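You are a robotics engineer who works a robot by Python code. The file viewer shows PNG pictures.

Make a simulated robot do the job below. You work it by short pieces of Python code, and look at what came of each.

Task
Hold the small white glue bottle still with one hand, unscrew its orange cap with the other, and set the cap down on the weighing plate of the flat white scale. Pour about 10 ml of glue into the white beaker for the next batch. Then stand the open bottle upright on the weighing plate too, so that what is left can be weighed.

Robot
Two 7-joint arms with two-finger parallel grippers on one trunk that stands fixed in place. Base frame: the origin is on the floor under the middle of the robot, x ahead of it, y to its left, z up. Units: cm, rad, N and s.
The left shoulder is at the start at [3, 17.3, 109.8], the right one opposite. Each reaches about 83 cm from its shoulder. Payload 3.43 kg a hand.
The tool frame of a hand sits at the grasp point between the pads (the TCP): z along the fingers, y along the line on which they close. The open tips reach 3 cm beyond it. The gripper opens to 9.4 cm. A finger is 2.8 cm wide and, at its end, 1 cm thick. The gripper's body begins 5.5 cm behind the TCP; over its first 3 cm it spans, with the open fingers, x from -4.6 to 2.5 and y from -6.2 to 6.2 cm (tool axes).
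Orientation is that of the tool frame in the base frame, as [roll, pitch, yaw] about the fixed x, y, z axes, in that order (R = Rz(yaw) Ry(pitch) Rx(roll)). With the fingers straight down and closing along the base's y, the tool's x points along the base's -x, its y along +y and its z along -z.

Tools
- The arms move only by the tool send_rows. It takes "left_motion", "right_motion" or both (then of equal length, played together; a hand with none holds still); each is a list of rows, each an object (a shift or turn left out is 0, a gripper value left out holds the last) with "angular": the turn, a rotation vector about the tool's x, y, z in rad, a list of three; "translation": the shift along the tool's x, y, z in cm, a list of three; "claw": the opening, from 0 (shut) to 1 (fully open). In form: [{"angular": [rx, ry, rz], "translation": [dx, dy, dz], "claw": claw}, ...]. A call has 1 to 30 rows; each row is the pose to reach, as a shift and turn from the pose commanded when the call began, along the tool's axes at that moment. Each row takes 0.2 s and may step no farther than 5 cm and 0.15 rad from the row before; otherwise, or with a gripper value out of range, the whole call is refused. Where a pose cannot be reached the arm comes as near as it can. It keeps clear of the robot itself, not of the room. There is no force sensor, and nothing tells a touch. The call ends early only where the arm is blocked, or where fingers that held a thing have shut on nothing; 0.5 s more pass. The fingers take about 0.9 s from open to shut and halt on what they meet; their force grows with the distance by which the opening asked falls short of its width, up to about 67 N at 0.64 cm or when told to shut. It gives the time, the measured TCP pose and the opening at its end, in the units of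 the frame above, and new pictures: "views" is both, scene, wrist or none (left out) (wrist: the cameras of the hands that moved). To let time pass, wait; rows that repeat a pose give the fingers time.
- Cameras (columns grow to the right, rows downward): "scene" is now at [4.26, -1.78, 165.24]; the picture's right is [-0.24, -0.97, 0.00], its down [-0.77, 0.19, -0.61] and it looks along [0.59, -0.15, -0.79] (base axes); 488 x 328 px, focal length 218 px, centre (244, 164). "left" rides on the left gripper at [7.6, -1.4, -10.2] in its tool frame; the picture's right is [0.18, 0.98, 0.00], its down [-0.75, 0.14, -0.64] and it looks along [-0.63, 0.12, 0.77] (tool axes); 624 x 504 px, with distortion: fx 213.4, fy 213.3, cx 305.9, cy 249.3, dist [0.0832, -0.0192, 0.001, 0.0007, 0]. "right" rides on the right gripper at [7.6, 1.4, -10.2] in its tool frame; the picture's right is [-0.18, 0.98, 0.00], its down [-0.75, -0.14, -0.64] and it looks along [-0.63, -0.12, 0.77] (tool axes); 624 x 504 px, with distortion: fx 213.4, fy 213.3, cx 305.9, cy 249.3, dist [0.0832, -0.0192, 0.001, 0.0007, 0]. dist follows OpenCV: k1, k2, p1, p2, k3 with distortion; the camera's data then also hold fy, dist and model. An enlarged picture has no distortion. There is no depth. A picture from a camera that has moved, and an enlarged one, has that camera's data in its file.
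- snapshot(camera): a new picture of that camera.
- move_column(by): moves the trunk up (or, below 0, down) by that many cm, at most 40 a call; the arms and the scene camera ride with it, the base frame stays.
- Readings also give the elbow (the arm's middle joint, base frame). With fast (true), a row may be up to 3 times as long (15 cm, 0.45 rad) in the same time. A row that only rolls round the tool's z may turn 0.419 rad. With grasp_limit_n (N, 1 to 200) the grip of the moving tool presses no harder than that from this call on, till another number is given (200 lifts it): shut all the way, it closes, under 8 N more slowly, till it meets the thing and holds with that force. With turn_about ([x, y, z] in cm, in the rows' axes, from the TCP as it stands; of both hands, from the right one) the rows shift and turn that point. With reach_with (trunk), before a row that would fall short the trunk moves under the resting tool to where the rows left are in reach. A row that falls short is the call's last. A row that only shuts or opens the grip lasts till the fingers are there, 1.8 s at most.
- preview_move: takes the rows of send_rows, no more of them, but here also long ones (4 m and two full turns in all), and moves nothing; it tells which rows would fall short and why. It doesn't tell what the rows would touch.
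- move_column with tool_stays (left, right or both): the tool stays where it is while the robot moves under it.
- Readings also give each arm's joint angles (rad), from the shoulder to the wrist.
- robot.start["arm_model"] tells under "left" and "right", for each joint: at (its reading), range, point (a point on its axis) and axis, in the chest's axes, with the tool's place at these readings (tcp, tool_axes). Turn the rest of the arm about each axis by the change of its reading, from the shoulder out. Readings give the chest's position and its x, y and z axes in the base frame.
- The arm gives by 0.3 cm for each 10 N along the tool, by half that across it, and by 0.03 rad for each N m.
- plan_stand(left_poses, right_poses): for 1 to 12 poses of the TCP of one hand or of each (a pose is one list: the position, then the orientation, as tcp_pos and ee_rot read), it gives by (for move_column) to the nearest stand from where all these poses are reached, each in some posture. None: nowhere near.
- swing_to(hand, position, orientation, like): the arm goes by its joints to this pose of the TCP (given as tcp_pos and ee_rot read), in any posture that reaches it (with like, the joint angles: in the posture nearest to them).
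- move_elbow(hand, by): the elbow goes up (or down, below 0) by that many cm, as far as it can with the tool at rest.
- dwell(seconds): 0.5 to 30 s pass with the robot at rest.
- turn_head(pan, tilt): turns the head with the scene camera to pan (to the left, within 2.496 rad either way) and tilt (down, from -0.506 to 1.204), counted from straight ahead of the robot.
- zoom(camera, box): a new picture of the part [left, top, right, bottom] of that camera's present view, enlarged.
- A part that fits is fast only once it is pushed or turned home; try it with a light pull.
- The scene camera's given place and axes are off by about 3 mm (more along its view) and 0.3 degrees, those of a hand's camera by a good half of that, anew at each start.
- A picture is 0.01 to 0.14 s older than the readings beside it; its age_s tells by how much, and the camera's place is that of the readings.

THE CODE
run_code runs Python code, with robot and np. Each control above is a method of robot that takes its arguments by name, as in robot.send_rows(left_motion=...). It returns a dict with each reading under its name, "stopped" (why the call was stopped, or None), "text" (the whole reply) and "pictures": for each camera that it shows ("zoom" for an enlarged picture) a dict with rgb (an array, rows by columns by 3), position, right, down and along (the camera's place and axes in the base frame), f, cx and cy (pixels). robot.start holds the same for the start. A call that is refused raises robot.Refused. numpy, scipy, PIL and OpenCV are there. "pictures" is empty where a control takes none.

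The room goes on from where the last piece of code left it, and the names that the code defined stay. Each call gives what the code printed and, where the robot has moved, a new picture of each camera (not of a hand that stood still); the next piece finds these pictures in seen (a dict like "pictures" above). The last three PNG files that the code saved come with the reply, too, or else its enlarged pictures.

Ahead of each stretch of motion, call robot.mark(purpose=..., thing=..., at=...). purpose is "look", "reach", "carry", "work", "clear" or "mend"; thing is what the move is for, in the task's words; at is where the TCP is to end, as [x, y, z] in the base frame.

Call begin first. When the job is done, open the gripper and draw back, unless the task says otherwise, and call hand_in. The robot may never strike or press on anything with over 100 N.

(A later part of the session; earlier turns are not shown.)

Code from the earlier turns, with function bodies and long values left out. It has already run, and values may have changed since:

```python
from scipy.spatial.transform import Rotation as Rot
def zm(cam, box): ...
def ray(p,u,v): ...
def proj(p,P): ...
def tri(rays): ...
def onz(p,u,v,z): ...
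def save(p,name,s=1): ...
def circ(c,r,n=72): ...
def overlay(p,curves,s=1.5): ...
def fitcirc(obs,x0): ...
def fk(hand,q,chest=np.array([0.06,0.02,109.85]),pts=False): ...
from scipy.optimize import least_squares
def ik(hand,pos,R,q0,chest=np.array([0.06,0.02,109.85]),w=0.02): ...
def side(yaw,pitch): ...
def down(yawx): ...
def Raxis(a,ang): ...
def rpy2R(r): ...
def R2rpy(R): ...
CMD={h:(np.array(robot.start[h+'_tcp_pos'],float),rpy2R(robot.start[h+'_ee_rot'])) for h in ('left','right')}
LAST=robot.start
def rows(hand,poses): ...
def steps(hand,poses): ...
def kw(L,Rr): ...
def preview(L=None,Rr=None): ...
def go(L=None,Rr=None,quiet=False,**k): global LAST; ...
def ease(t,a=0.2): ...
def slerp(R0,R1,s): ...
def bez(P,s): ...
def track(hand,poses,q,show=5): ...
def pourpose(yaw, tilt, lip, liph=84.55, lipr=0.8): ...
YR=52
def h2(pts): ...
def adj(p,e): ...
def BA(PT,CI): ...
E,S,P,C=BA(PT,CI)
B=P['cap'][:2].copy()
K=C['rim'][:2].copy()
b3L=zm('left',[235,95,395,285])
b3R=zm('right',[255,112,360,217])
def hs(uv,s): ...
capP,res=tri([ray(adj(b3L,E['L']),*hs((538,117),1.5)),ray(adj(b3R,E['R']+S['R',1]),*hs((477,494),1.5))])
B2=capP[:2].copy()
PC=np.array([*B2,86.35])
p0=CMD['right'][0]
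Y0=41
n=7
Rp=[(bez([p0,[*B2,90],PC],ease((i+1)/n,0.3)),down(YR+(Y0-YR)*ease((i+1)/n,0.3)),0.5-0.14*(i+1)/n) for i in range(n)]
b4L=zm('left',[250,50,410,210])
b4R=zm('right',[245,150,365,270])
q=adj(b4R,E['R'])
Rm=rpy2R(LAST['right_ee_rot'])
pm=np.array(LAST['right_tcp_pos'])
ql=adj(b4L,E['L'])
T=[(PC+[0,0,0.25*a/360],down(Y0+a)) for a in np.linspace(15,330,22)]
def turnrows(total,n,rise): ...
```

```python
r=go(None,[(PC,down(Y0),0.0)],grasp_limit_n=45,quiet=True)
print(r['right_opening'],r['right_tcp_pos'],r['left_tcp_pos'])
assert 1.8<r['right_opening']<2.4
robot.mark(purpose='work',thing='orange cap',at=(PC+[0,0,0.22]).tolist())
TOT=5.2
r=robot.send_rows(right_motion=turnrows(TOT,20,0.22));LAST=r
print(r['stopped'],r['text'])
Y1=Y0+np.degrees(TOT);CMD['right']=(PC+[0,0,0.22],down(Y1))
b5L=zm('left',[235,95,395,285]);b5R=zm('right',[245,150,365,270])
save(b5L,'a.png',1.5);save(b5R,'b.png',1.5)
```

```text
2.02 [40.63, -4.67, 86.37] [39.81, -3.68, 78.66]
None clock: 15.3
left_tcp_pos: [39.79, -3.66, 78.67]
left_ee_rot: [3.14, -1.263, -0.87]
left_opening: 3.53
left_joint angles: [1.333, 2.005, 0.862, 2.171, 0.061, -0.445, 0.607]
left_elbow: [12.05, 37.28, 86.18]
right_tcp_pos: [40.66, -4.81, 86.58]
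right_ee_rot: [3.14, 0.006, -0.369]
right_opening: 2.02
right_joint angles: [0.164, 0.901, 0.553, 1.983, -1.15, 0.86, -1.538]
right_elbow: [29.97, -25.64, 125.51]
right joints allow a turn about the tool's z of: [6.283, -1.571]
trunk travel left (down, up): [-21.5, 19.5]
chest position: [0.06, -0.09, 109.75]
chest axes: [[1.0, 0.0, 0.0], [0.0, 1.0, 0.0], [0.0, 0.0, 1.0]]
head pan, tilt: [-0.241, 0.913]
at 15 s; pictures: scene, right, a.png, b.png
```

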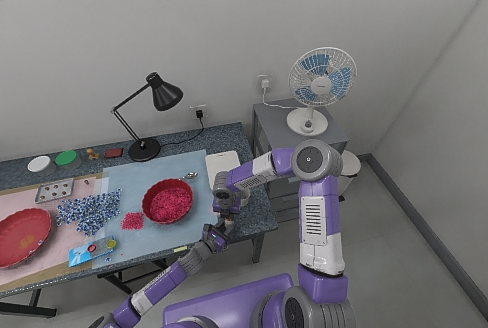

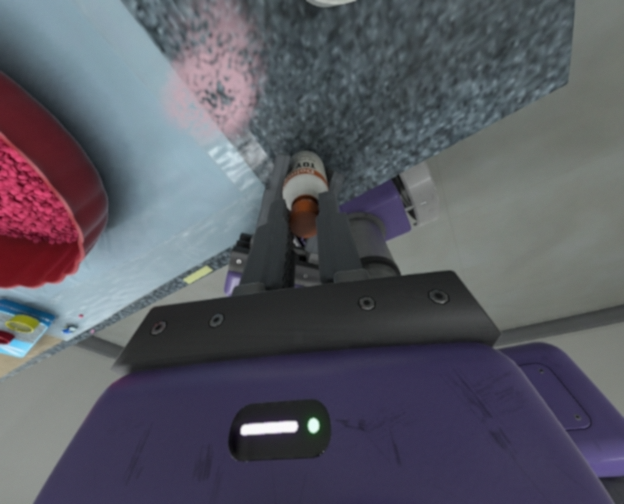

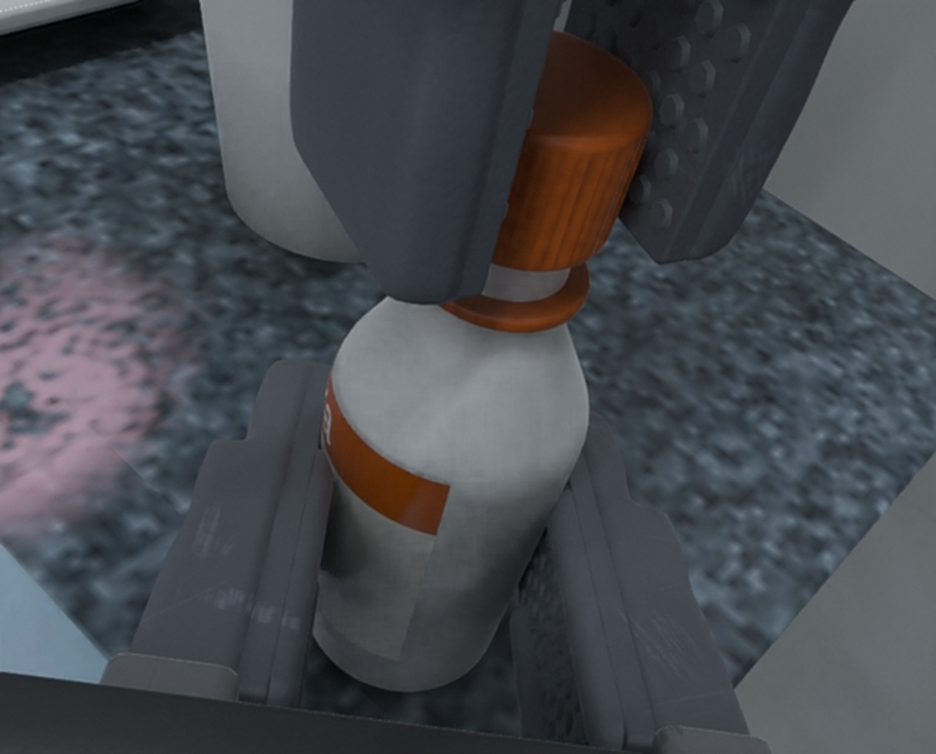

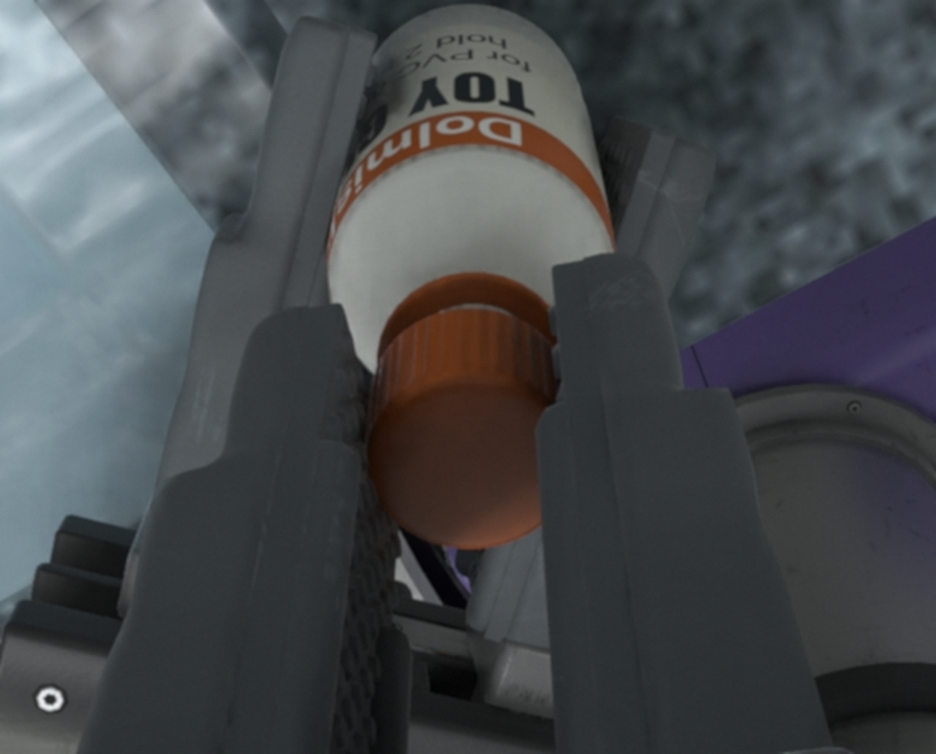

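```python
T2=1.35
rw=turnrows(T2,6,0.06)+[{'angular':[0,0,-T2],'translation':[0,0,-0.36]}]
print(robot.preview_move(right_motion=rw)['text'])
robot.mark(purpose='work',thing='orange cap',at=(PC+[0,0,0.58]).tolist())
r=robot.send_rows(right_motion=rw);LAST=r
print(r['stopped'],r['text'])
Y2=Y1+np.degrees(T2);CMD['right']=(PC+[0,0,0.58],down(Y2))
b6L=zm('left',[235,95,395,285]);b6R=zm('right',[245,150,365,270])
save(b6L,'a.png',1.5);save(b6R,'b.png',1.5)
```

```text
every row is in reach
None clock: 17.0
left_tcp_pos: [39.81, -3.66, 78.67]
left_ee_rot: [3.14, -1.263, -0.87]
left_opening: 3.53
left_joint angles: [1.333, 2.007, 0.86, 2.168, 0.059, -0.442, 0.606]
left_elbow: [12.04, 37.23, 85.76]
right_tcp_pos: [40.61, -4.63, 86.89]
right_ee_rot: [-3.141, 0.001, 0.984]
right_opening: 2.02
right_joint angles: [0.291, 0.976, 0.726, 1.983, -1.267, 0.991, -2.829]
right_elbow: [30.67, -28.33, 122.81]
right joints allow a turn about the tool's z of: [6.283, -0.175]
trunk travel left (down, up): [-21.5, 19.5]
chest position: [0.08, 0.0, 110.01]
chest axes: [[1.0, 0.0, 0.0], [0.0, 1.0, 0.0], [0.0, 0.0, 1.0]]
head pan, tilt: [-0.241, 0.913]
at 17 s; pictures: scene, right, a.png, b.png
```

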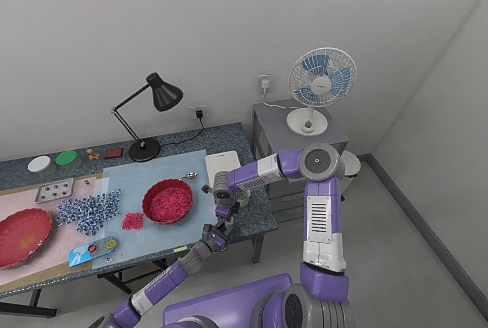

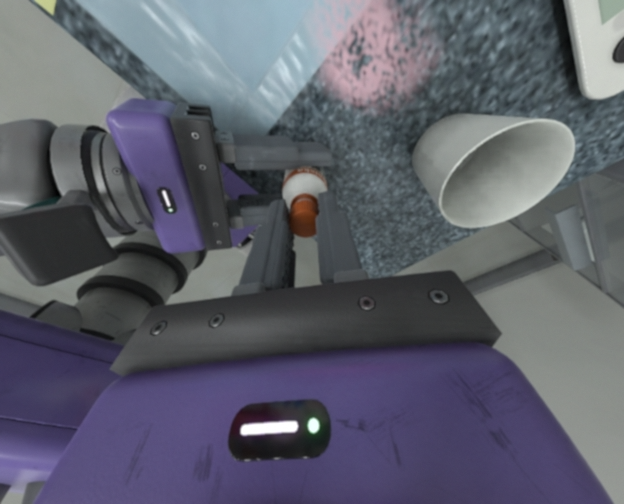

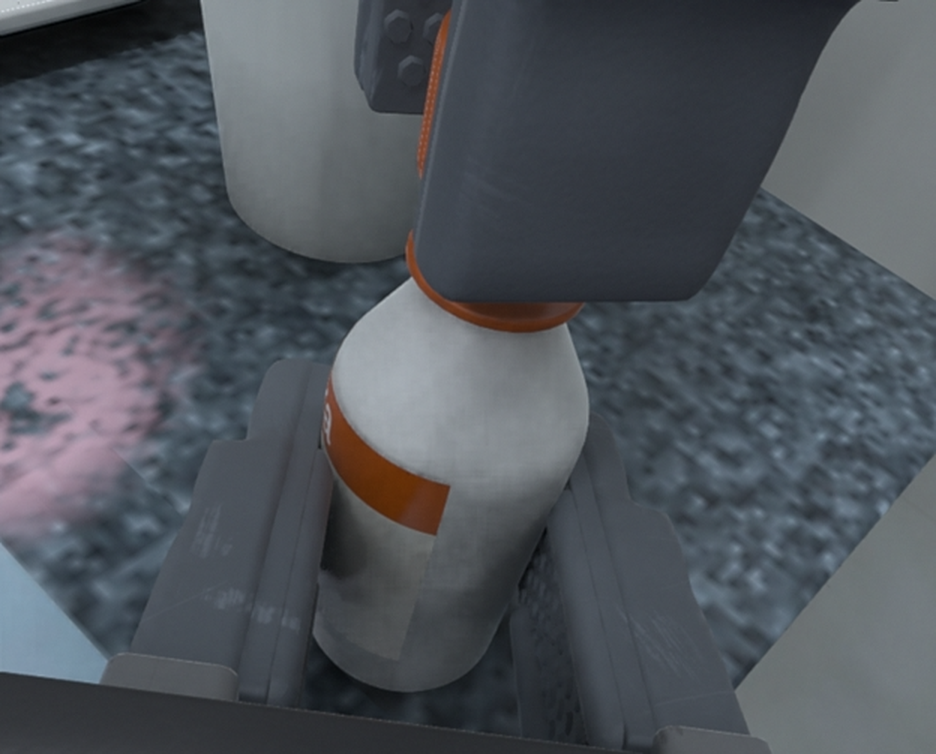

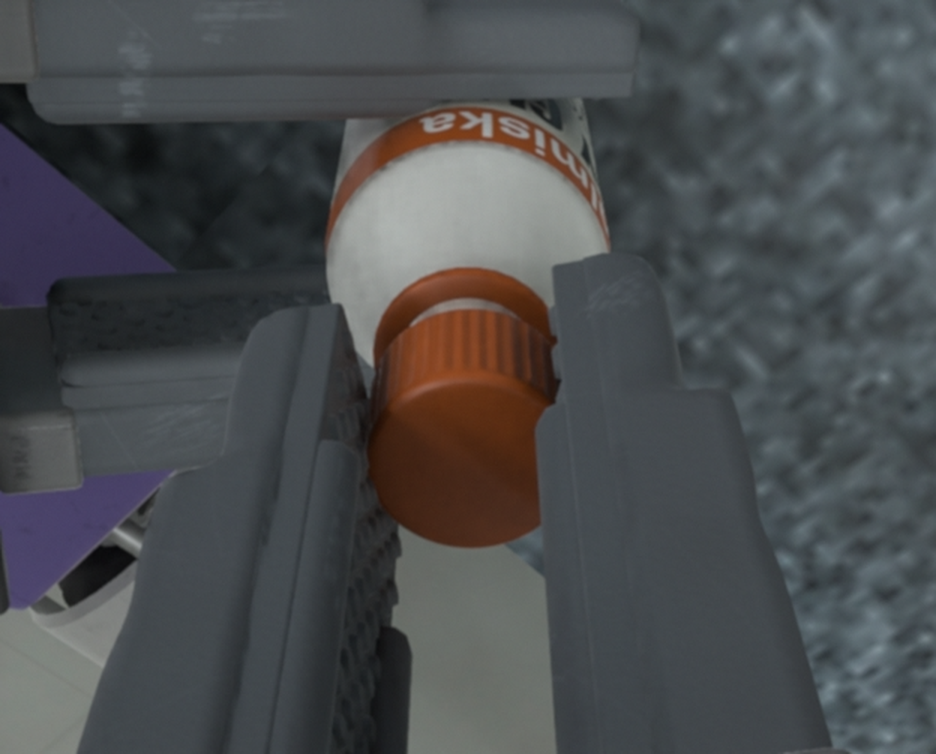

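```python
RC=Raxis([0,1,0],-np.radians(10))@down(180)
PCAP=np.array([68,-11.8,76.75+0.21])-3.17*RC[:,2]
robot.mark(purpose='carry',thing='orange cap',at=PCAP.tolist())
p0,R0=CMD['right']
r=go(None,[(p0+[0,0,d],R0) for d in (0.4,1.1,2.0,2.8)])
b7L=zm('left',[260,75,400,215]);b7R=zm('right',[255,140,355,240])
save(b7L,'a.png',1.5);save(b7R,'b.png',1.5)
```

```text
clock: 18.2
left_tcp_pos: [39.8, -3.68, 78.67]
left_ee_rot: [3.14, -1.263, -0.87]
left_opening: 3.53
left_joint angles: [1.333, 2.007, 0.86, 2.168, 0.059, -0.443, 0.606]
left_elbow: [12.04, 37.23, 85.76]
right_tcp_pos: [40.53, -4.6, 89.7]
right_ee_rot: [-3.139, 0.001, 0.982]
right_opening: 2.02
right_joint angles: [0.295, 0.915, 0.773, 1.99, -1.196, 1.028, -2.861]
right_elbow: [29.5, -28.45, 124.55]
right joints allow a turn about the tool's z of: [6.283, -0.175]
trunk travel left (down, up): [-21.5, 19.5]
chest position: [0.08, 0.0, 110.01]
chest axes: [[1.0, 0.0, 0.0], [0.0, 1.0, 0.0], [0.0, 0.0, 1.0]]
head pan, tilt: [-0.241, 0.913]
left err [-0.043 -0.05   0.149] [-0.005 -0.004  0.001]
right err [-0.133  0.103 -0.03 ] [ 0.001  0.003 -0.   ]
at 18 s; pictures: scene, right, a.png, b.png
```

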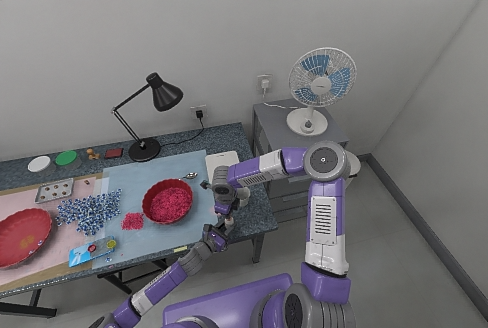

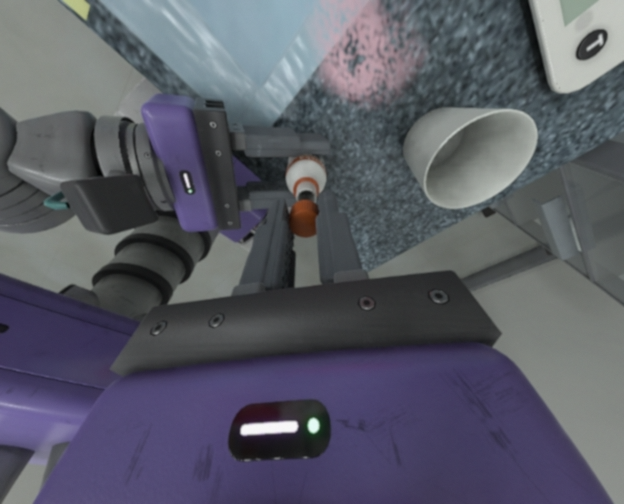

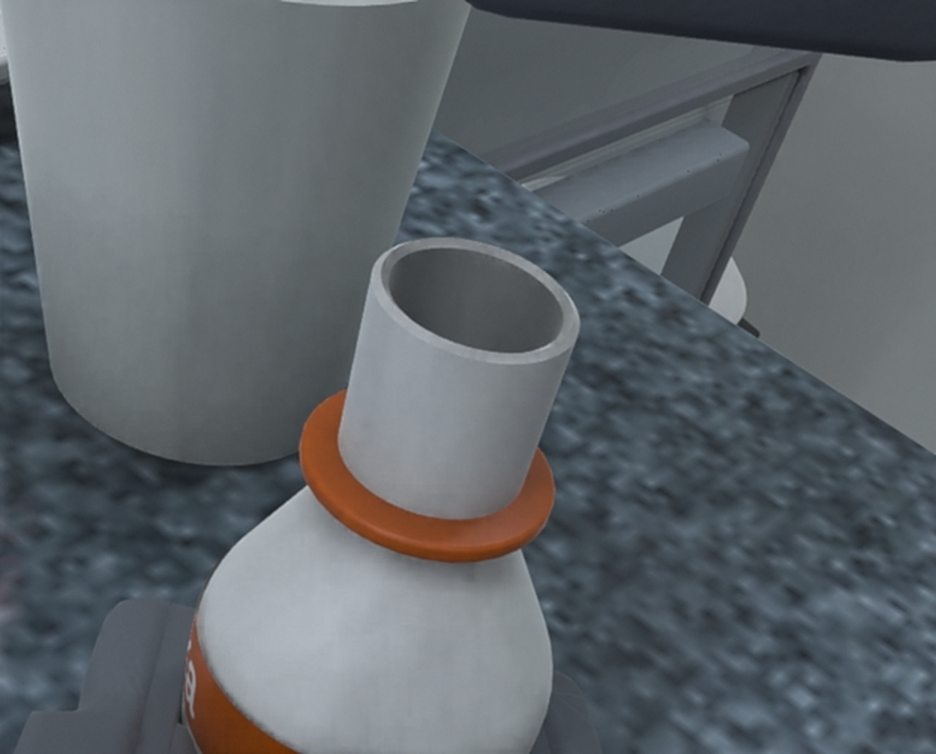

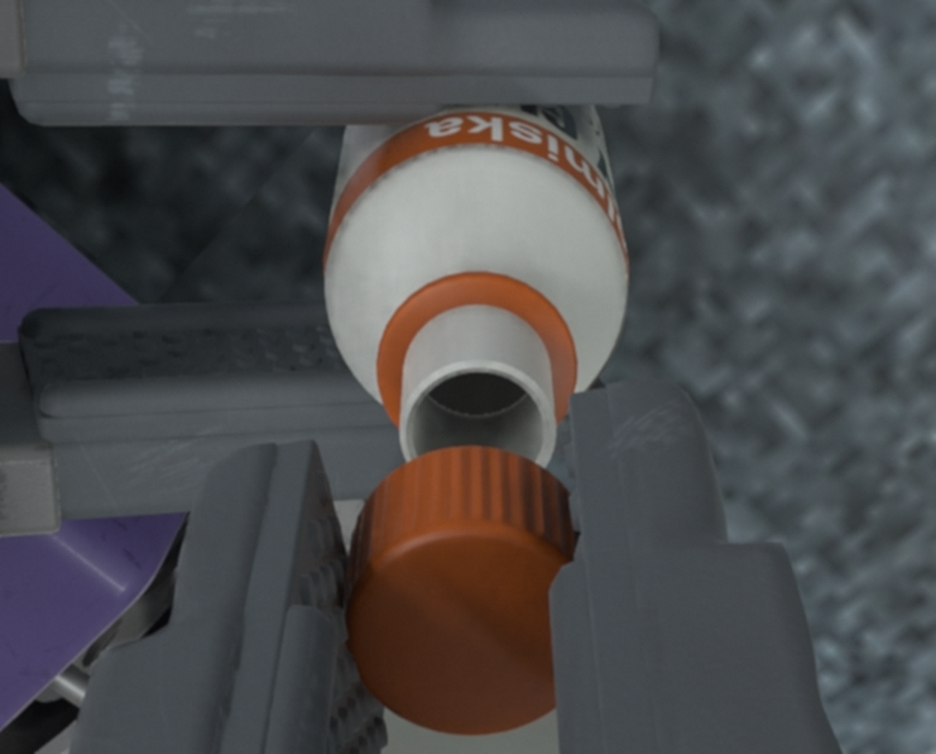

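```python
def rows(hand,poses):
    p0,R0=CMD[hand];out=[];prev=np.zeros(3)
    for ps in poses:
        v=Rot.from_matrix(R0.T@ps[1]).as_rotvec();a=np.linalg.norm(v)
        if a>1e-6:
            v=min([v,v*(1-2*np.pi/a)],key=lambda w:np.linalg.norm(w-prev))
        prev=v
        r={'translation':(R0.T@(np.array(ps[0])-p0)).tolist(),'angular':v.tolist()}
        if len(ps)>2 and ps[2] is not None: r['claw']=float(ps[2])
        out.append(r)
    return out
mouth,res=fitcirc([(adj(b7L,E['L']),[hs(x,1.5) for x in [(372,272),(445,238),(580,322),(505,365),(425,338),(530,262)]]),(adj(b7R,E['R']),[hs(x,1.5) for x in [(399,435),(478,360),(557,432),(422,382),(534,382)]])],[40.6,-4.7,84.3,0.8])
print('mouth',mouth,res)
print('inner',fitcirc([(adj(b7L,E['L']),[hs(x,1.5) for x in [(385,277),(447,248),(564,318),(502,353),(432,330),(520,270)]]),(adj(b7R,E['R']),[hs(x,1.5) for x in [(411,435),(478,371),(545,432),(431,390),(525,390)]])],[40.6,-4.7,84.3,0.8]))
GRIP=(np.array(LAST['left_tcp_pos']),rpy2R(LAST['left_ee_rot']))
p0=CMD['right'][0];n=20;Rp=[]
PH=PCAP+[0,0,1.0]
for i in range(n):
    t=(i+1)/n
    yaw=Y2+(180-Y2)*ease((i+1)/14,0.2);lean=10*ease((i+1-13)/5,0.3)
    Rp.append((bez([p0,p0+[10,-4,2],PH+[-3,0,12],PH],ease(t,0.25)),Raxis([0,1,0],-np.radians(lean))@down(yaw)))
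    print(i,Rp[-1][0],round(yaw),round(lean,1))
print(steps('right',Rp));pv=preview(None,Rp+[(PCAP,RC)])
```

```text
mouth [40.573 -4.751 84.377  0.764] 0.04543104084303394
inner (array([40.582, -4.742, 84.373,  0.636]), np.float64(0.050496340655002366))
0 [40.864 -4.783 89.77 ] 413 0.0
1 [41.471 -5.021 89.888] 401 0.0
2 [42.501 -5.413 90.08 ] 383 0.0
3 [43.975 -5.95  90.332] 361 0.0
4 [45.911 -6.618 90.617] 340 0.0
5 [48.096 -7.328 90.863] 319 0.0
6 [50.292 -8.    91.012] 298 0.0
7 [52.472 -8.631 91.042] 277 0.0
8 [54.61  -9.216 90.931] 256 0.0
9 [56.681 -9.752 90.656] 235 0.0
10 [ 58.659 -10.234  90.194] 214 0.0
11 [ 60.517 -10.659  89.523] 195 0.0
12 [ 62.231 -11.023  88.62 ] 184 0.0
13 [ 63.773 -11.322  87.462] 180 1.0
14 [ 65.118 -11.552  86.028] 180 3.6
15 [ 66.139 -11.697  84.482] 180 6.4
16 [ 66.796 -11.767  83.1  ] 180 9.0
17 [ 67.187 -11.793  82.014] 180 10.0
18 [ 67.388 -11.8    81.32 ] 180 10.0
19 [ 67.45  -11.8    81.082] 180 10.0
(np.float64(2.31), 0.368)
every row is in reach
at 18 s; pictures: scene
```

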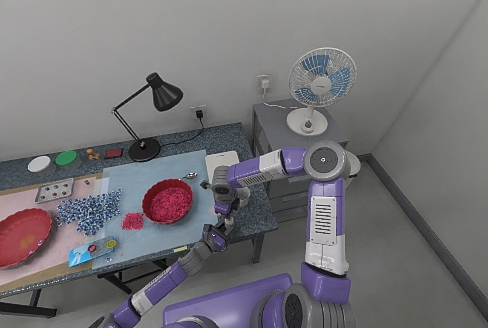

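```python
Rp=[]
for i in range(n):
    t=(i+1)/n
    yaw=Y2+(180-Y2)*ease((i+1)/12,0.15);lean=10*ease((i+1-12)/5,0.2)
    Rp.append((bez([p0,p0+[9,-4,2],PH+[-4,0,12],PH],ease(t,0.25)),Raxis([0,1,0],-np.radians(lean))@down(yaw)))
robot.mark(purpose='carry',thing='orange cap',at=PCAP.tolist())
r=go(None,Rp)
c8L=zm('left',[110,0,230,90]);c8R=zm('right',[245,150,365,270])
save(c8L,'a.png',1.5);save(c8R,'b.png',1.5)
```

```text
Traceback (most recent call last):
  File "code26", line 8, in <module>
    r=go(None,Rp)
  File "code10", line 27, in go
    r=robot.send_rows(**kw(L,Rr),**k);LAST=r
Refused: row 2 steps farther than a row can; nothing moved
at 18 s; pictures: scene
```

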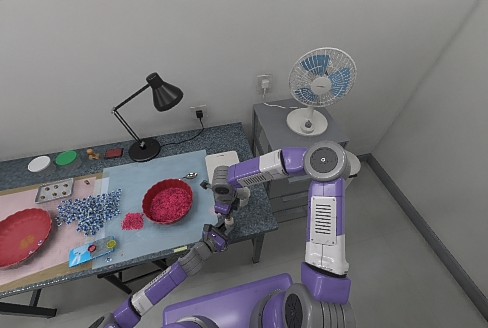

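```python
Rp=[];n=30
for i in range(n):
    t=(i+1)/n
    yaw=Y2+(180-Y2)*ease(t,0.05);lean=10*ease((t-0.35)/0.55,0.3)
    Rp.append((bez([p0,p0+[9,-4,2],PH+[-4,0,12],PH],ease(t,0.2)),Raxis([0,1,0],-np.radians(lean))@down(yaw)))
print(steps('right',Rp));pv=preview(None,Rp)
robot.mark(purpose='carry',thing='orange cap',at=PCAP.tolist())
r=go(None,Rp)
c8L=zm('left',[90,0,230,100]);c8R=zm('right',[215,40,395,260])
save(c8L,'a.png',1.5);save(c8R,'b.png',1.5)
```

```text
(np.float64(1.38), 0.145)
every row is in reach
clock: 24.7
left_tcp_pos: [39.81, -3.67, 78.67]
left_ee_rot: [-3.141, -1.263, -0.87]
left_opening: 3.53
left_joint angles: [1.332, 2.005, 0.864, 2.173, 0.063, -0.447, 0.607]
left_elbow: [12.46, 37.16, 85.91]
right_tcp_pos: [67.36, -11.71, 81.11]
right_ee_rot: [3.14, 0.174, 3.139]
right_opening: 2.02
right_joint angles: [-0.003, 1.471, 0.136, 0.546, -0.572, 1.016, 0.257]
right_elbow: [35.31, -16.95, 109.69]
right joints allow a turn about the tool's z of: [2.793, -3.316]
trunk travel left (down, up): [-21.5, 19.5]
chest position: [0.01, -0.03, 109.89]
chest axes: [[1.0, 0.0, 0.0], [0.0, 1.0, 0.0], [0.0, 0.0, 1.0]]
head pan, tilt: [-0.241, 0.913]
left err [-0.033 -0.04   0.149] [-0.005 -0.004  0.003]
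right err [-0.09   0.09   0.028] [ 0.002  0.001 -0.002]
at 25 s; pictures: scene, right, a.png, b.png
```

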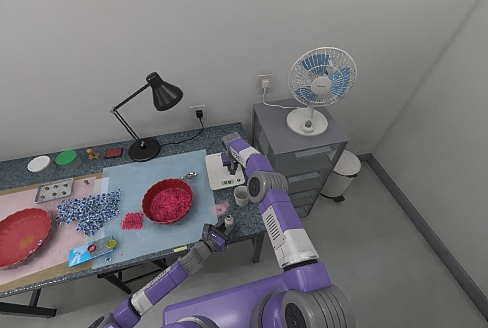

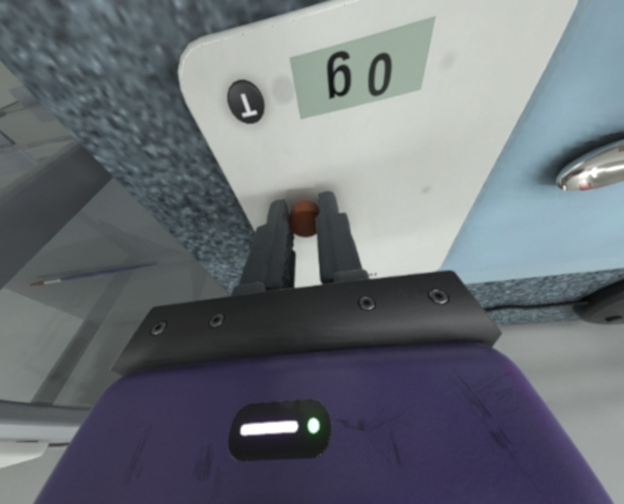

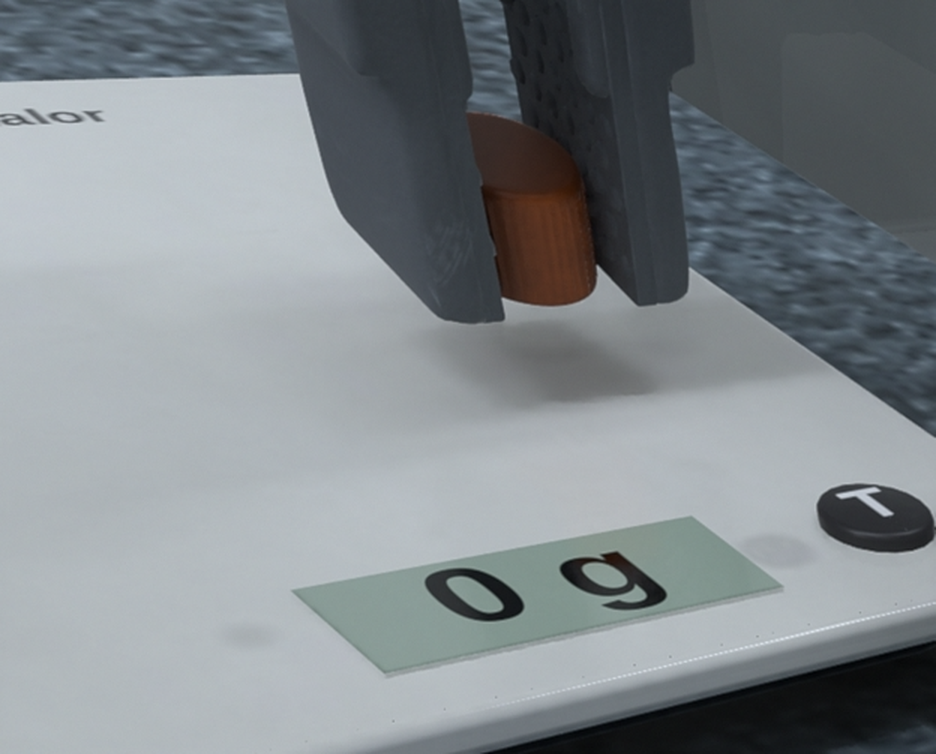

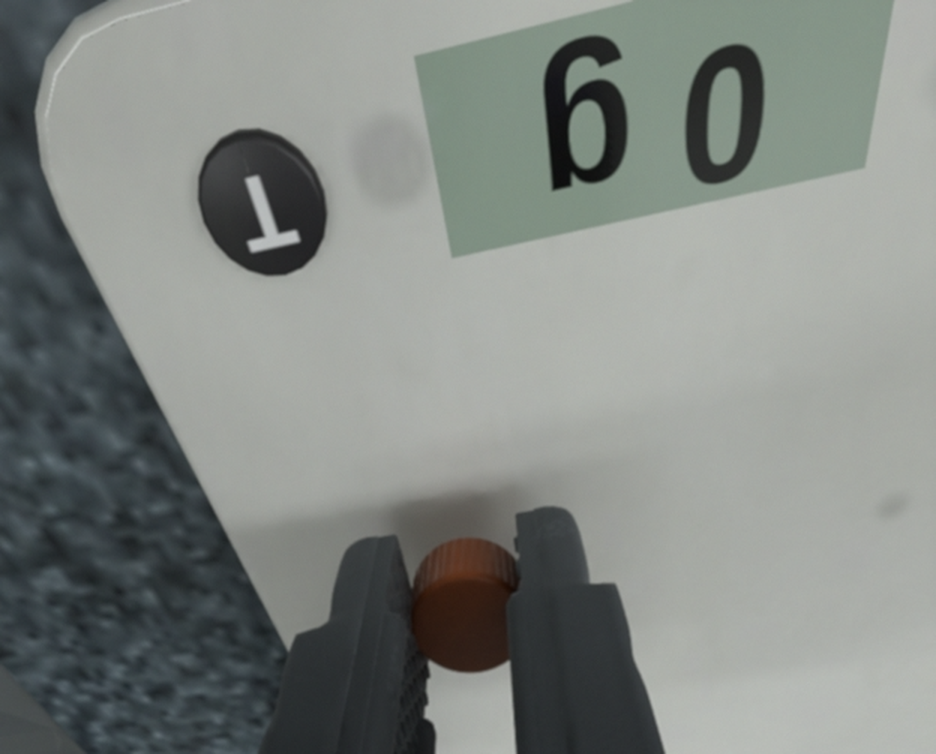

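```python
qL_,qR_=adj(c8L,E['L']),adj(c8R,E['R'])
zs=[]
for a,b in (((292,590),(865,167)),((692,517),(452,258)),((783,587),(414,56)),((777,551),(392,161))):
    X,res=tri([ray(qL_,*hs(a,1.5)),ray(qR_,*hs(b,1.5))]);print(X,res);zs.append(X[2])
ZP=np.mean(zs[:3])-0.04;print(ZP)
assert abs(ZP-76.75)<0.2
PCAP=np.array([68,-11.8,ZP+0.2])-3.17*RC[:,2]
robot.mark(purpose='carry',thing='orange cap',at=PCAP.tolist())
r=go(None,[(PH+(PCAP-PH)*s,RC) for s in (0.4,0.8,1.0)],quiet=True);print(r['right_tcp_pos'],PCAP)
c9L=zm('left',[90,0,230,100]);save(c9L,'a.png',1.5)
```

```text
[62.858 -5.117 76.714] [np.float64(0.07277633908452057), np.float64(0.07277633908452345)]
[ 62.908 -11.16   76.638] [np.float64(0.04831775503773653), np.float64(0.048317755037732425)]
[ 60.476 -11.144  76.663] [np.float64(0.029905672189961194), np.float64(0.029905672189965916)]
[ 61.529 -11.735  76.628] [np.float64(0.04025334035831229), np.float64(0.04025334035831899)]
76.63170939507364
[67.5, -11.66, 79.94] [ 67.45  -11.8    79.954]
at 26 s; pictures: scene, right, a.png
```

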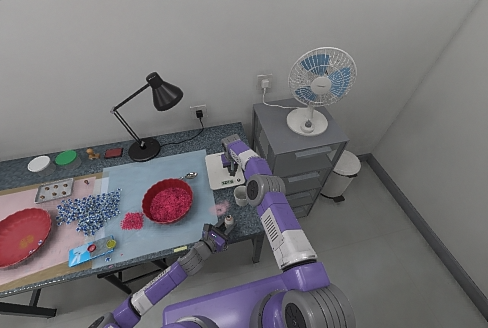

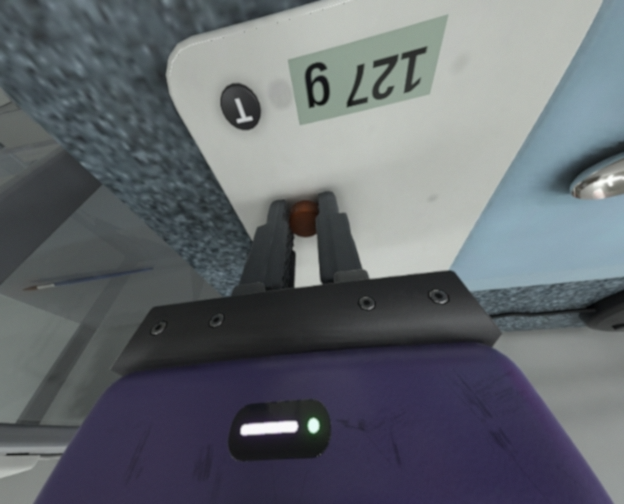

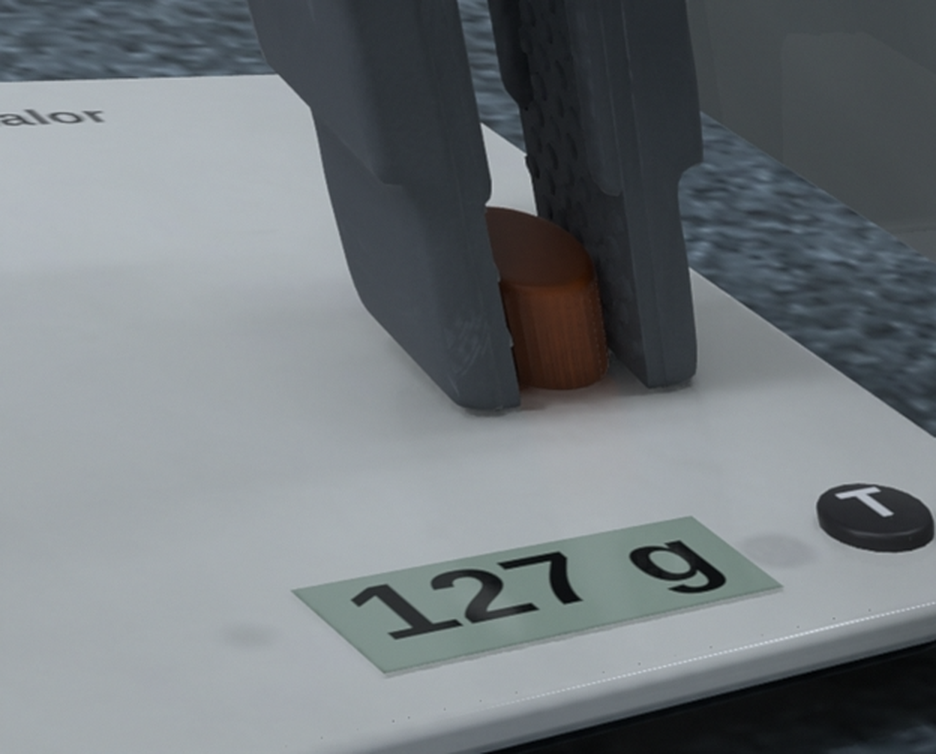

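```python
PV=np.array([52.8,-23.6,91.]);RV=down(180)
robot.mark(purpose='clear',thing='orange cap',at=PV.tolist())
n=12
Rp=[(PCAP,RC,0.40)]+[(bez([PCAP,PCAP+[-0.7,0,8],PCAP+[-5,-5,11],PV],ease((i+1)/n,0.3)),slerp(RC,RV,ease((i+1-3)/(n-3),0.3))) for i in range(n)]
print(steps('right',Rp))
r=go(None,Rp)
c10L=zm('left',[90,0,230,100]);save(c10L,'a.png',1.5)
pic=robot.snapshot(camera='right')['pictures']['right']
uv=proj(adj(pic,E['R']),circ([*K,82.42],3.57));uv2=proj(adj(pic,E['R']),circ([*K,75],2.85));al=np.r_[uv,uv2]
BOX=[int(al[:,0].min()-5),int(al[:,1].min()-5),int(al[:,0].max()+5),int(al[:,1].max()+5)];print(BOX)
kE=zm('right',BOX);save(kE,'b.png',2)
```

```text
(np.float64(3.28), 0.028)
clock: 29.1
left_tcp_pos: [39.81, -3.68, 78.67]
left_ee_rot: [-3.141, -1.263, -0.87]
left_opening: 3.53
left_joint angles: [1.333, 2.005, 0.862, 2.169, 0.061, -0.445, 0.607]
left_elbow: [12.23, 37.13, 86.03]
right_tcp_pos: [52.74, -23.79, 90.89]
right_ee_rot: [3.14, 0.004, -3.141]
right_opening: 3.72
right_joint angles: [0.204, 0.782, 0.145, 1.506, -0.583, 0.906, 0.272]
right_elbow: [27.65, -28.79, 127.29]
right joints allow a turn about the tool's z of: [3.84, -3.491]
trunk travel left (down, up): [-21.5, 19.5]
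chest position: [-0.09, 0.02, 109.75]
chest axes: [[1.0, 0.0, -0.0001], [0.0, 1.0, 0.0001], [0.0001, -0.0001, 1.0]]
head pan, tilt: [-0.241, 0.913]
left err [-0.033 -0.05   0.149] [-0.005 -0.004  0.003]
right err [-0.06 -0.19 -0.11] [ 0.002 -0.004  0.001]
[376, 57, 512, 181]
at 29 s; pictures: scene, right, a.png, b.png
```

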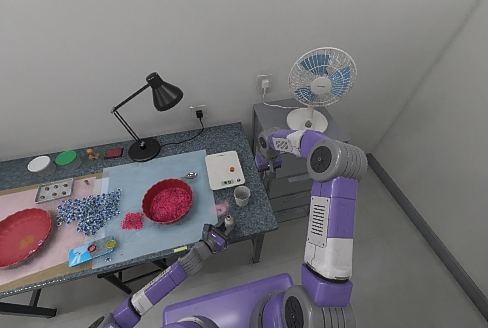

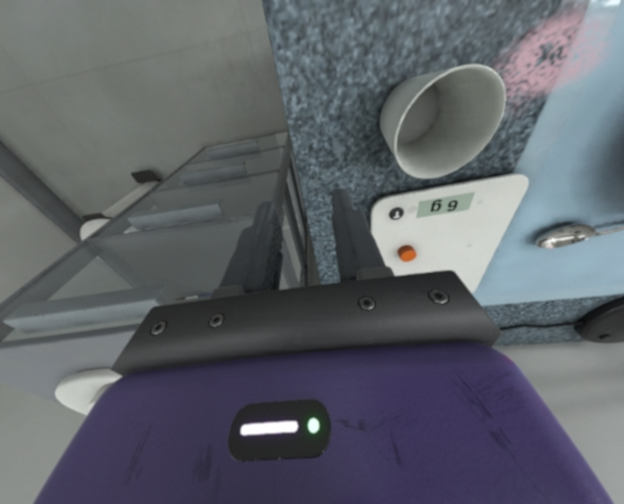

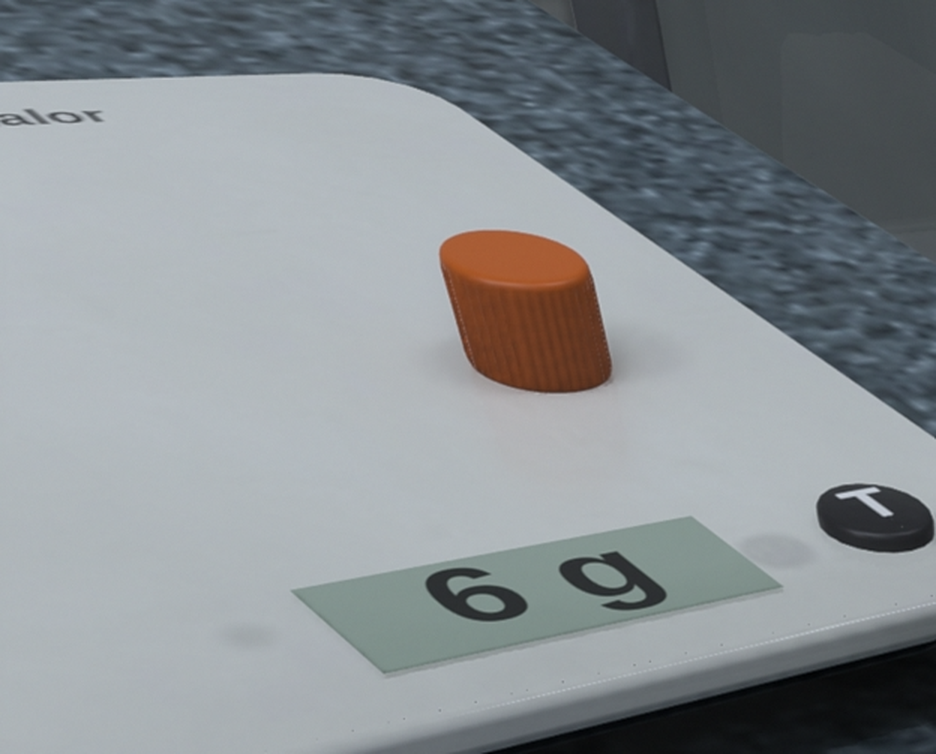

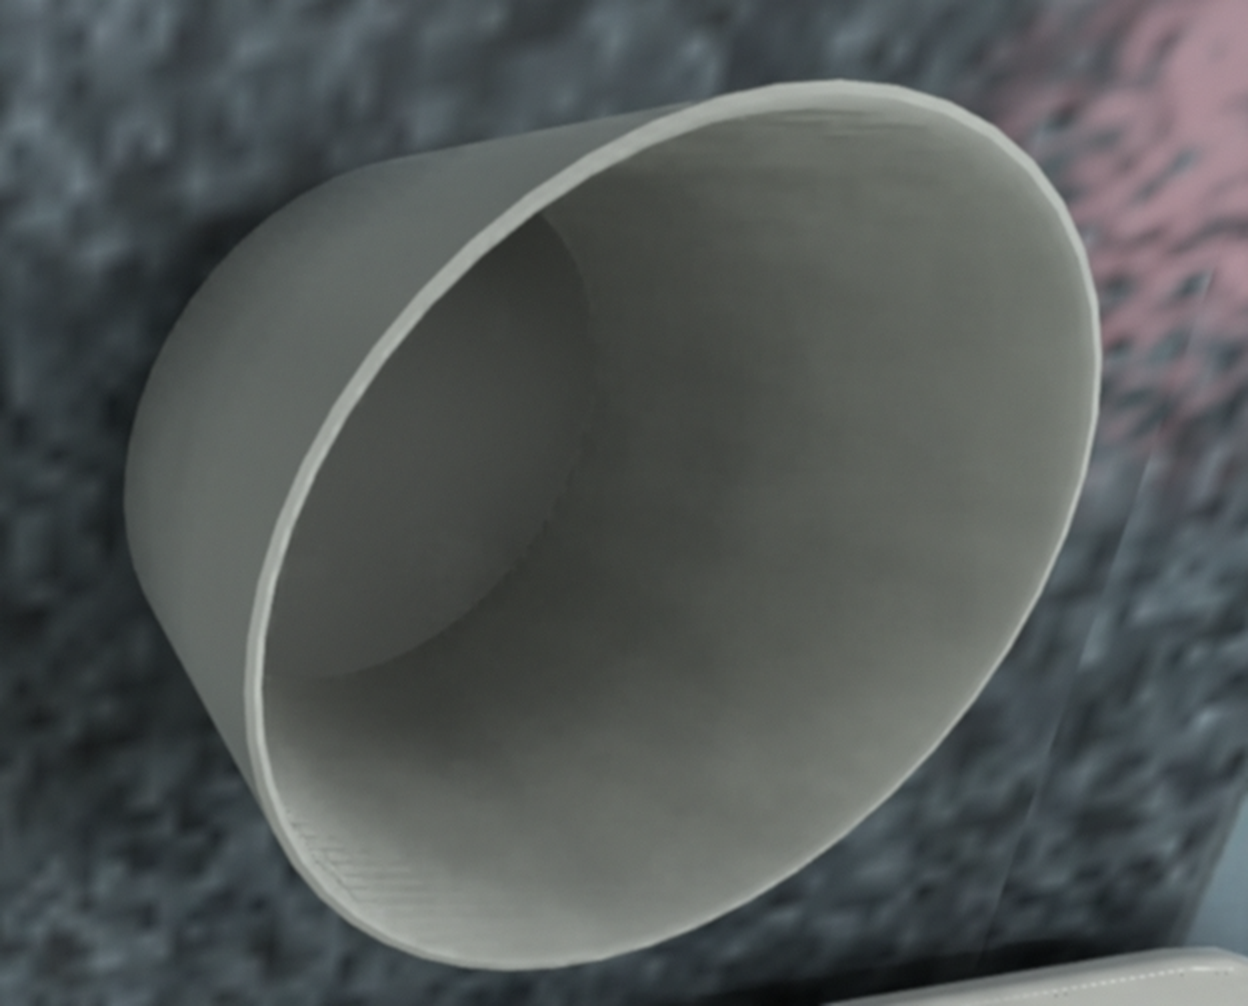

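```python
qE=adj(kE,E['R'])
rimpts=h2([(244,700),(835,79),(1101,365),(515,970),(420,290),(940,748),(1040,165),(310,895),(600,148)])
def fit_xy(q,pts,z,x0):
    X=np.array([onz(q,*uv,z) for uv in pts]);s=least_squares(lambda x:np.hypot(X[:,0]-x[0],X[:,1]-x[1])-x[2],x0);return s.x,np.std(s.fun)
rimfit=fit_xy(qE,rimpts,82.42,[*K,3.57]);print('rim',rimfit)
KV=rimfit[0][:2]
flo=h2([(543,213),(580,272),(597,360),(582,450),(545,527),(480,602),(400,657),(320,679)])
for z in (75.05,75.15,75.3,75.5):
    print(z,[round(float(np.linalg.norm(onz(qE,*uv,z)[:2]-KV)),3) for uv in flo])
print('outer base',[round(float(np.linalg.norm(onz(qE,*uv,75.0)[:2]-KV)),3) for uv in h2([(124,500),(150,372),(220,262),(330,178)])])
# bottle interior model
def mk(rb=1.68,zsh=5.9,zn=7.75,rn=0.64,H=9.38):
    g=np.arange(-1.8,1.81,0.03);zz=np.arange(0.15,H,0.03)
    X,Z=np.meshgrid(g,zz);rr=np.interp(Z,[0,zsh,zn,H],[rb,rb,rn,rn])
    W=2*np.sqrt(np.clip(rr**2-X**2,0,None))*0.03*0.03
    return lambda t,head=0:W[((Z-H)*np.cos(np.radians(t))-(X-rn)*np.sin(np.radians(t)))<head].sum()
Vb=mk()
for t in (0,40,50,55,60,65,68,70,72,74,76,78,80,82,84,86,88,90,94): print(t,round(Vb(t),1),round(Vb(t,0.2),1))
# bottle axis check in the left camera
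cur=[circ([*mouth[:2],84.38],0.764),circ([40.62,-4.72,80.7],1.8),circ([40.62,-4.72,75.2],1.75)]
overlay(adj(b6L,E['L']),cur,1.5).save('a.png')
kS0=zm('scene',[215,170,270,225])
```

```text
rim (array([ 51.168, -12.85 ,   3.624]), np.float64(0.01620148930190189))
75.05 [2.695, 2.675, 2.698, 2.718, 2.712, 2.674, 2.672, 2.659]
75.15 [2.677, 2.645, 2.655, 2.666, 2.658, 2.623, 2.63, 2.63]
75.3 [2.651, 2.6, 2.59, 2.59, 2.577, 2.547, 2.568, 2.588]
75.5 [2.62, 2.542, 2.505, 2.488, 2.47, 2.445, 2.485, 2.534]
outer base [2.843, 2.867, 2.867, 2.865]
0 61.5 61.5
40 60.8 61.1
50 60.5 60.9
55 60.3 60.8
60 59.4 60.5
65 57.5 59.2
68 55.8 57.9
70 54.3 56.7
72 52.3 55.2
74 49.9 53.2
76 46.7 50.6
78 42.6 47.2
80 38.2 43.0
82 33.6 38.5
84 28.8 33.8
86 24.1 29.0
88 19.5 24.3
90 14.9 19.8
94 7.1 11.0
at 29 s; pictures: a.png
```

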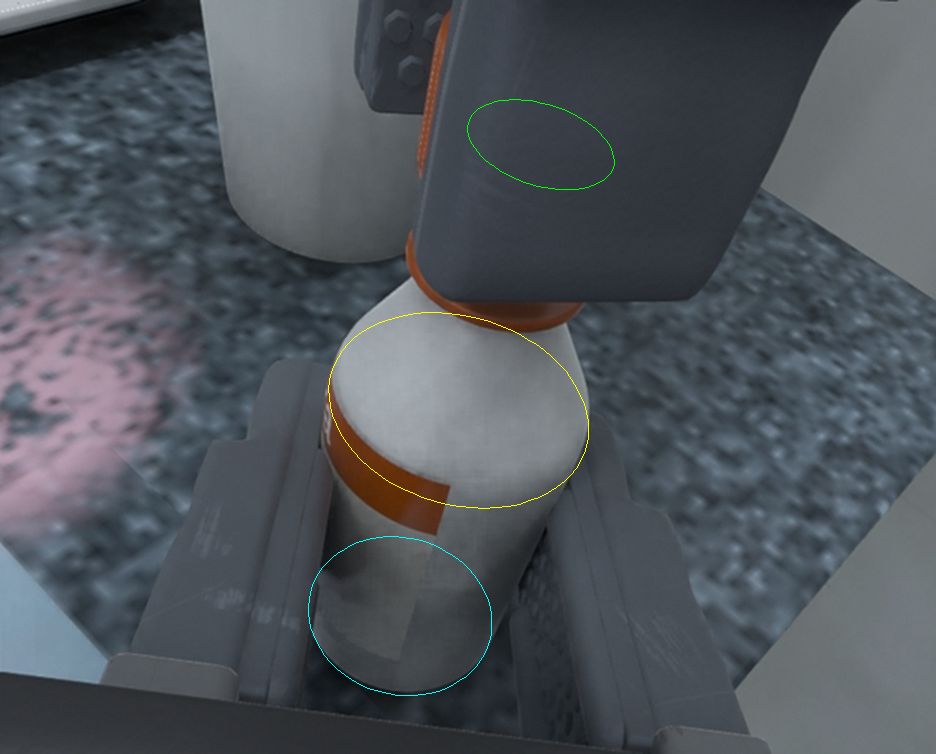

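```python
K=np.array([51.1,-12.78]);BA_=np.array([40.6,-4.73])
gp,gR=GRIP
AX=gR.T@np.array([0,0,1.]);MOUTH=gR.T@(np.array([*BA_,84.38])-gp);BASE=gR.T@(np.array([*BA_,75.0])-gp)
def bpose(yaw,tilt,lip):
    Ry=Raxis([0,0,1],np.radians(yaw+50));h=np.array([np.cos(np.radians(yaw)),np.sin(np.radians(yaw)),0]);rt=np.array([h[1],-h[0],0])
    Rt=Raxis(h,np.radians(tilt));R=Rt@Ry@gR
    return np.array(lip)-R@MOUTH-Rt@rt*0.64,R
HY=-40;BK=np.array([-np.sin(np.radians(HY)),np.cos(np.radians(HY))])
def lipat(t):
    return np.array([*(K+BK*np.interp(t,[30,45,60,68,74,80],[6.5,4.5,2.4,1.6,1.3,1.3])),np.interp(t,[30,45,60,68,74,80],[86.8,86.2,85.4,84.9,84.5,84.2])])
def ppose(t): return bpose(HY,t,lipat(t))
def box(x,y,z,d=0.35): return np.stack(np.meshgrid(*[np.linspace(a,b,max(2,int((b-a)/d)+1)) for a,b in (x,y,z)]),-1).reshape(-1,3)
bot=np.concatenate([circ([*BA_,z],float(np.interp(z,[75,80.9,82.7,82.75,83,83.05,84.4],[1.8,1.8,.8,1.12,1.12,.77,.77])),24) for z in np.arange(75,84.41,0.1)])
CL={'bottle':(bot-gp)@gR,'fingers':np.concatenate([box((-1.4,1.4),(-2.8,2.8),(0.5,3)),box((-1.5,1.5),(-3.5,3.5),(-5.5,0.8))]),
    'body':box((-4.6,2.5),(-6.2,6.2),(-12,-5.5),0.6),'cam':box((6,10.5),(-3,0.3),(-13,-9.2),0.6),'wrist':box((-5,5),(-5,5),(-25,-12),1)}
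def clear(ps):
    out={}
    for n_,c in CL.items():
        X=c@ps[1].T+ps[0]
        rr=np.hypot(*(X[:,:2]-K).T)-np.interp(X[:,2],[75,82.45],[2.87,3.63]);out[n_+'-beaker']=np.hypot(np.clip(rr,0,None),np.clip(X[:,2]-82.45,0,None)).min()
        rr=np.hypot(*(X[:,:2]-[56.2,19]).T)-10.7;out[n_+'-bowl']=np.hypot(np.clip(rr,0,None),np.clip(X[:,2]-81.8,0,None)).min()
        rr=np.hypot(*(X[:,:2]-[68.1,-11.7]).T)-1.1;out[n_+'-cap']=np.hypot(np.clip(rr,0,None),np.clip(X[:,2]-78.2,0,None)).min()
        out[n_+'-scale']=np.linalg.norm(np.clip(np.abs(X-[70,-8.1,75])-[11.2,8.6,1.68],0,None),axis=1).min()
        out[n_+'-table']=X[:,2].min()-75
    return [(k_,round(float(v),2)) for k_,v in sorted(out.items(),key=lambda kv:kv[1])[:3]]
lip0=CMD['left'][0]+gR@MOUTH+0.64*np.array([np.sin(np.radians(-50)),-np.cos(np.radians(-50)),0])
n=20;Lp=[];T0=68
for i in range(n):
    s=ease((i+1)/n,0.3)
    lip=bez([lip0,lip0+[0,0,5],lipat(30)+[-2,1,2],lipat(T0)],s);tl=T0*ease((s-0.15)/0.85,0.2)
    Lp.append(bpose(-50+(HY+50)*s,tl,lip));print(i,lip,round(tl),Lp[-1][0],clear(Lp[-1]))
print(steps('left',Lp))
for t in (72,76,80,85,90,100): print(t,ppose(t)[0],clear(ppose(t)))
pv=preview(Lp+[ppose(t) for t in (76,84,92,100)])
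```

```text
0 [40.154 -5.092 84.32 ] 0 [39.843 -3.631 78.61 ] [('bottle-table', -0.06), ('body-table', 0.89), ('fingers-table', 1.37)]
1 [40.174 -5.095 84.579] 0 [39.859 -3.634 78.869] [('bottle-table', 0.2), ('body-table', 1.15), ('fingers-table', 1.62)]
2 [40.261 -5.107 84.988] 0 [39.938 -3.648 79.278] [('bottle-table', 0.61), ('body-table', 1.56), ('fingers-table', 2.03)]
3 [40.486 -5.139 85.513] 0 [40.152 -3.683 79.803] [('bottle-table', 1.13), ('body-table', 2.08), ('fingers-table', 2.56)]
4 [40.934 -5.21  86.109] 0 [40.587 -3.757 80.399] [('bottle-table', 1.73), ('body-table', 2.68), ('fingers-table', 3.15)]
5 [41.691 -5.34  86.716] 1 [41.417 -3.81  81.022] [('bottle-table', 2.31), ('body-table', 3.18), ('fingers-table', 3.72)]
6 [42.728 -5.541 87.232] 5 [42.739 -3.733 81.614] [('bottle-table', 2.78), ('body-table', 3.33), ('fingers-table', 4.12)]
7 [43.927 -5.806 87.599] 12 [44.39  -3.545 82.167] [('bottle-table', 3.19), ('body-table', 3.2), ('fingers-table', 4.38)]
8 [45.228 -6.138 87.821] 19 [46.136 -3.411 82.667] [('body-table', 3.05), ('fingers-beaker', 3.29), ('bottle-table', 3.59)]
9 [46.572 -6.54  87.903] 26 [47.885 -3.362 83.106] [('fingers-beaker', 2.29), ('body-table', 2.91), ('bottle-beaker', 3.34)]
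10 [47.898 -7.015 87.848] 34 [49.571 -3.411 83.484] [('fingers-beaker', 1.71), ('body-table', 2.78), ('bottle-beaker', 3.01)]
11 [49.146 -7.565 87.662] 41 [51.128 -3.569 83.797] [('fingers-beaker', 1.65), ('body-table', 2.69), ('bottle-beaker', 2.83)]
12 [50.257 -8.194 87.348] 48 [52.493 -3.845 84.043] [('fingers-beaker', 1.98), ('body-table', 2.61), ('bottle-beaker', 2.68)]
13 [51.171 -8.905 86.91 ] 55 [53.604 -4.251 84.216] [('fingers-beaker', 2.09), ('bottle-beaker', 2.48), ('body-table', 2.57)]
14 [51.784 -9.63  86.404] 61 [54.342 -4.747 84.295] [('fingers-beaker', 2.14), ('bottle-beaker', 2.26), ('body-table', 2.54)]
15 [ 52.092 -10.278  85.918] 65 [54.689 -5.273 84.173] [('bottle-beaker', 1.92), ('fingers-beaker', 2.0), ('body-table', 2.4)]
16 [ 52.195 -10.816  85.497] 67 [54.79  -5.753 83.927] [('bottle-beaker', 1.45), ('fingers-beaker', 1.71), ('body-table', 2.15)]
17 [ 52.187 -11.22   85.173] 68 [54.767 -6.129 83.668] [('bottle-beaker', 1.03), ('fingers-beaker', 1.42), ('body-table', 1.89)]
18 [ 52.147 -11.47   84.969] 68 [54.715 -6.368 83.48 ] [('bottle-beaker', 0.74), ('fingers-beaker', 1.2), ('body-table', 1.71)]
19 [ 52.128 -11.554  84.9  ] 68 [54.69  -6.45  83.412] [('bottle-beaker', 0.64), ('fingers-beaker', 1.12), ('body-table', 1.64)]
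(np.float64(1.82), 0.125)
72 [54.62  -6.534 83.537] [('bottle-beaker', 0.53), ('fingers-beaker', 1.21), ('body-table', 1.79)]
76 [54.596 -6.562 83.7  ] [('bottle-beaker', 0.51), ('fingers-beaker', 1.37), ('body-table', 2.02)]
80 [54.618 -6.536 83.9  ] [('bottle-beaker', 0.57), ('fingers-beaker', 1.6), ('body-table', 2.31)]
85 [54.621 -6.532 84.402] [('bottle-beaker', 0.82), ('fingers-beaker', 1.82), ('body-beaker', 2.83)]
90 [54.596 -6.562 84.902] [('bottle-beaker', 1.07), ('fingers-beaker', 1.95), ('body-beaker', 2.88)]
100 [54.462 -6.722 85.883] [('bottle-beaker', 1.52), ('fingers-beaker', 2.27), ('body-beaker', 3.03)]
every row is in reach
at 29 s; pictures: scene
```

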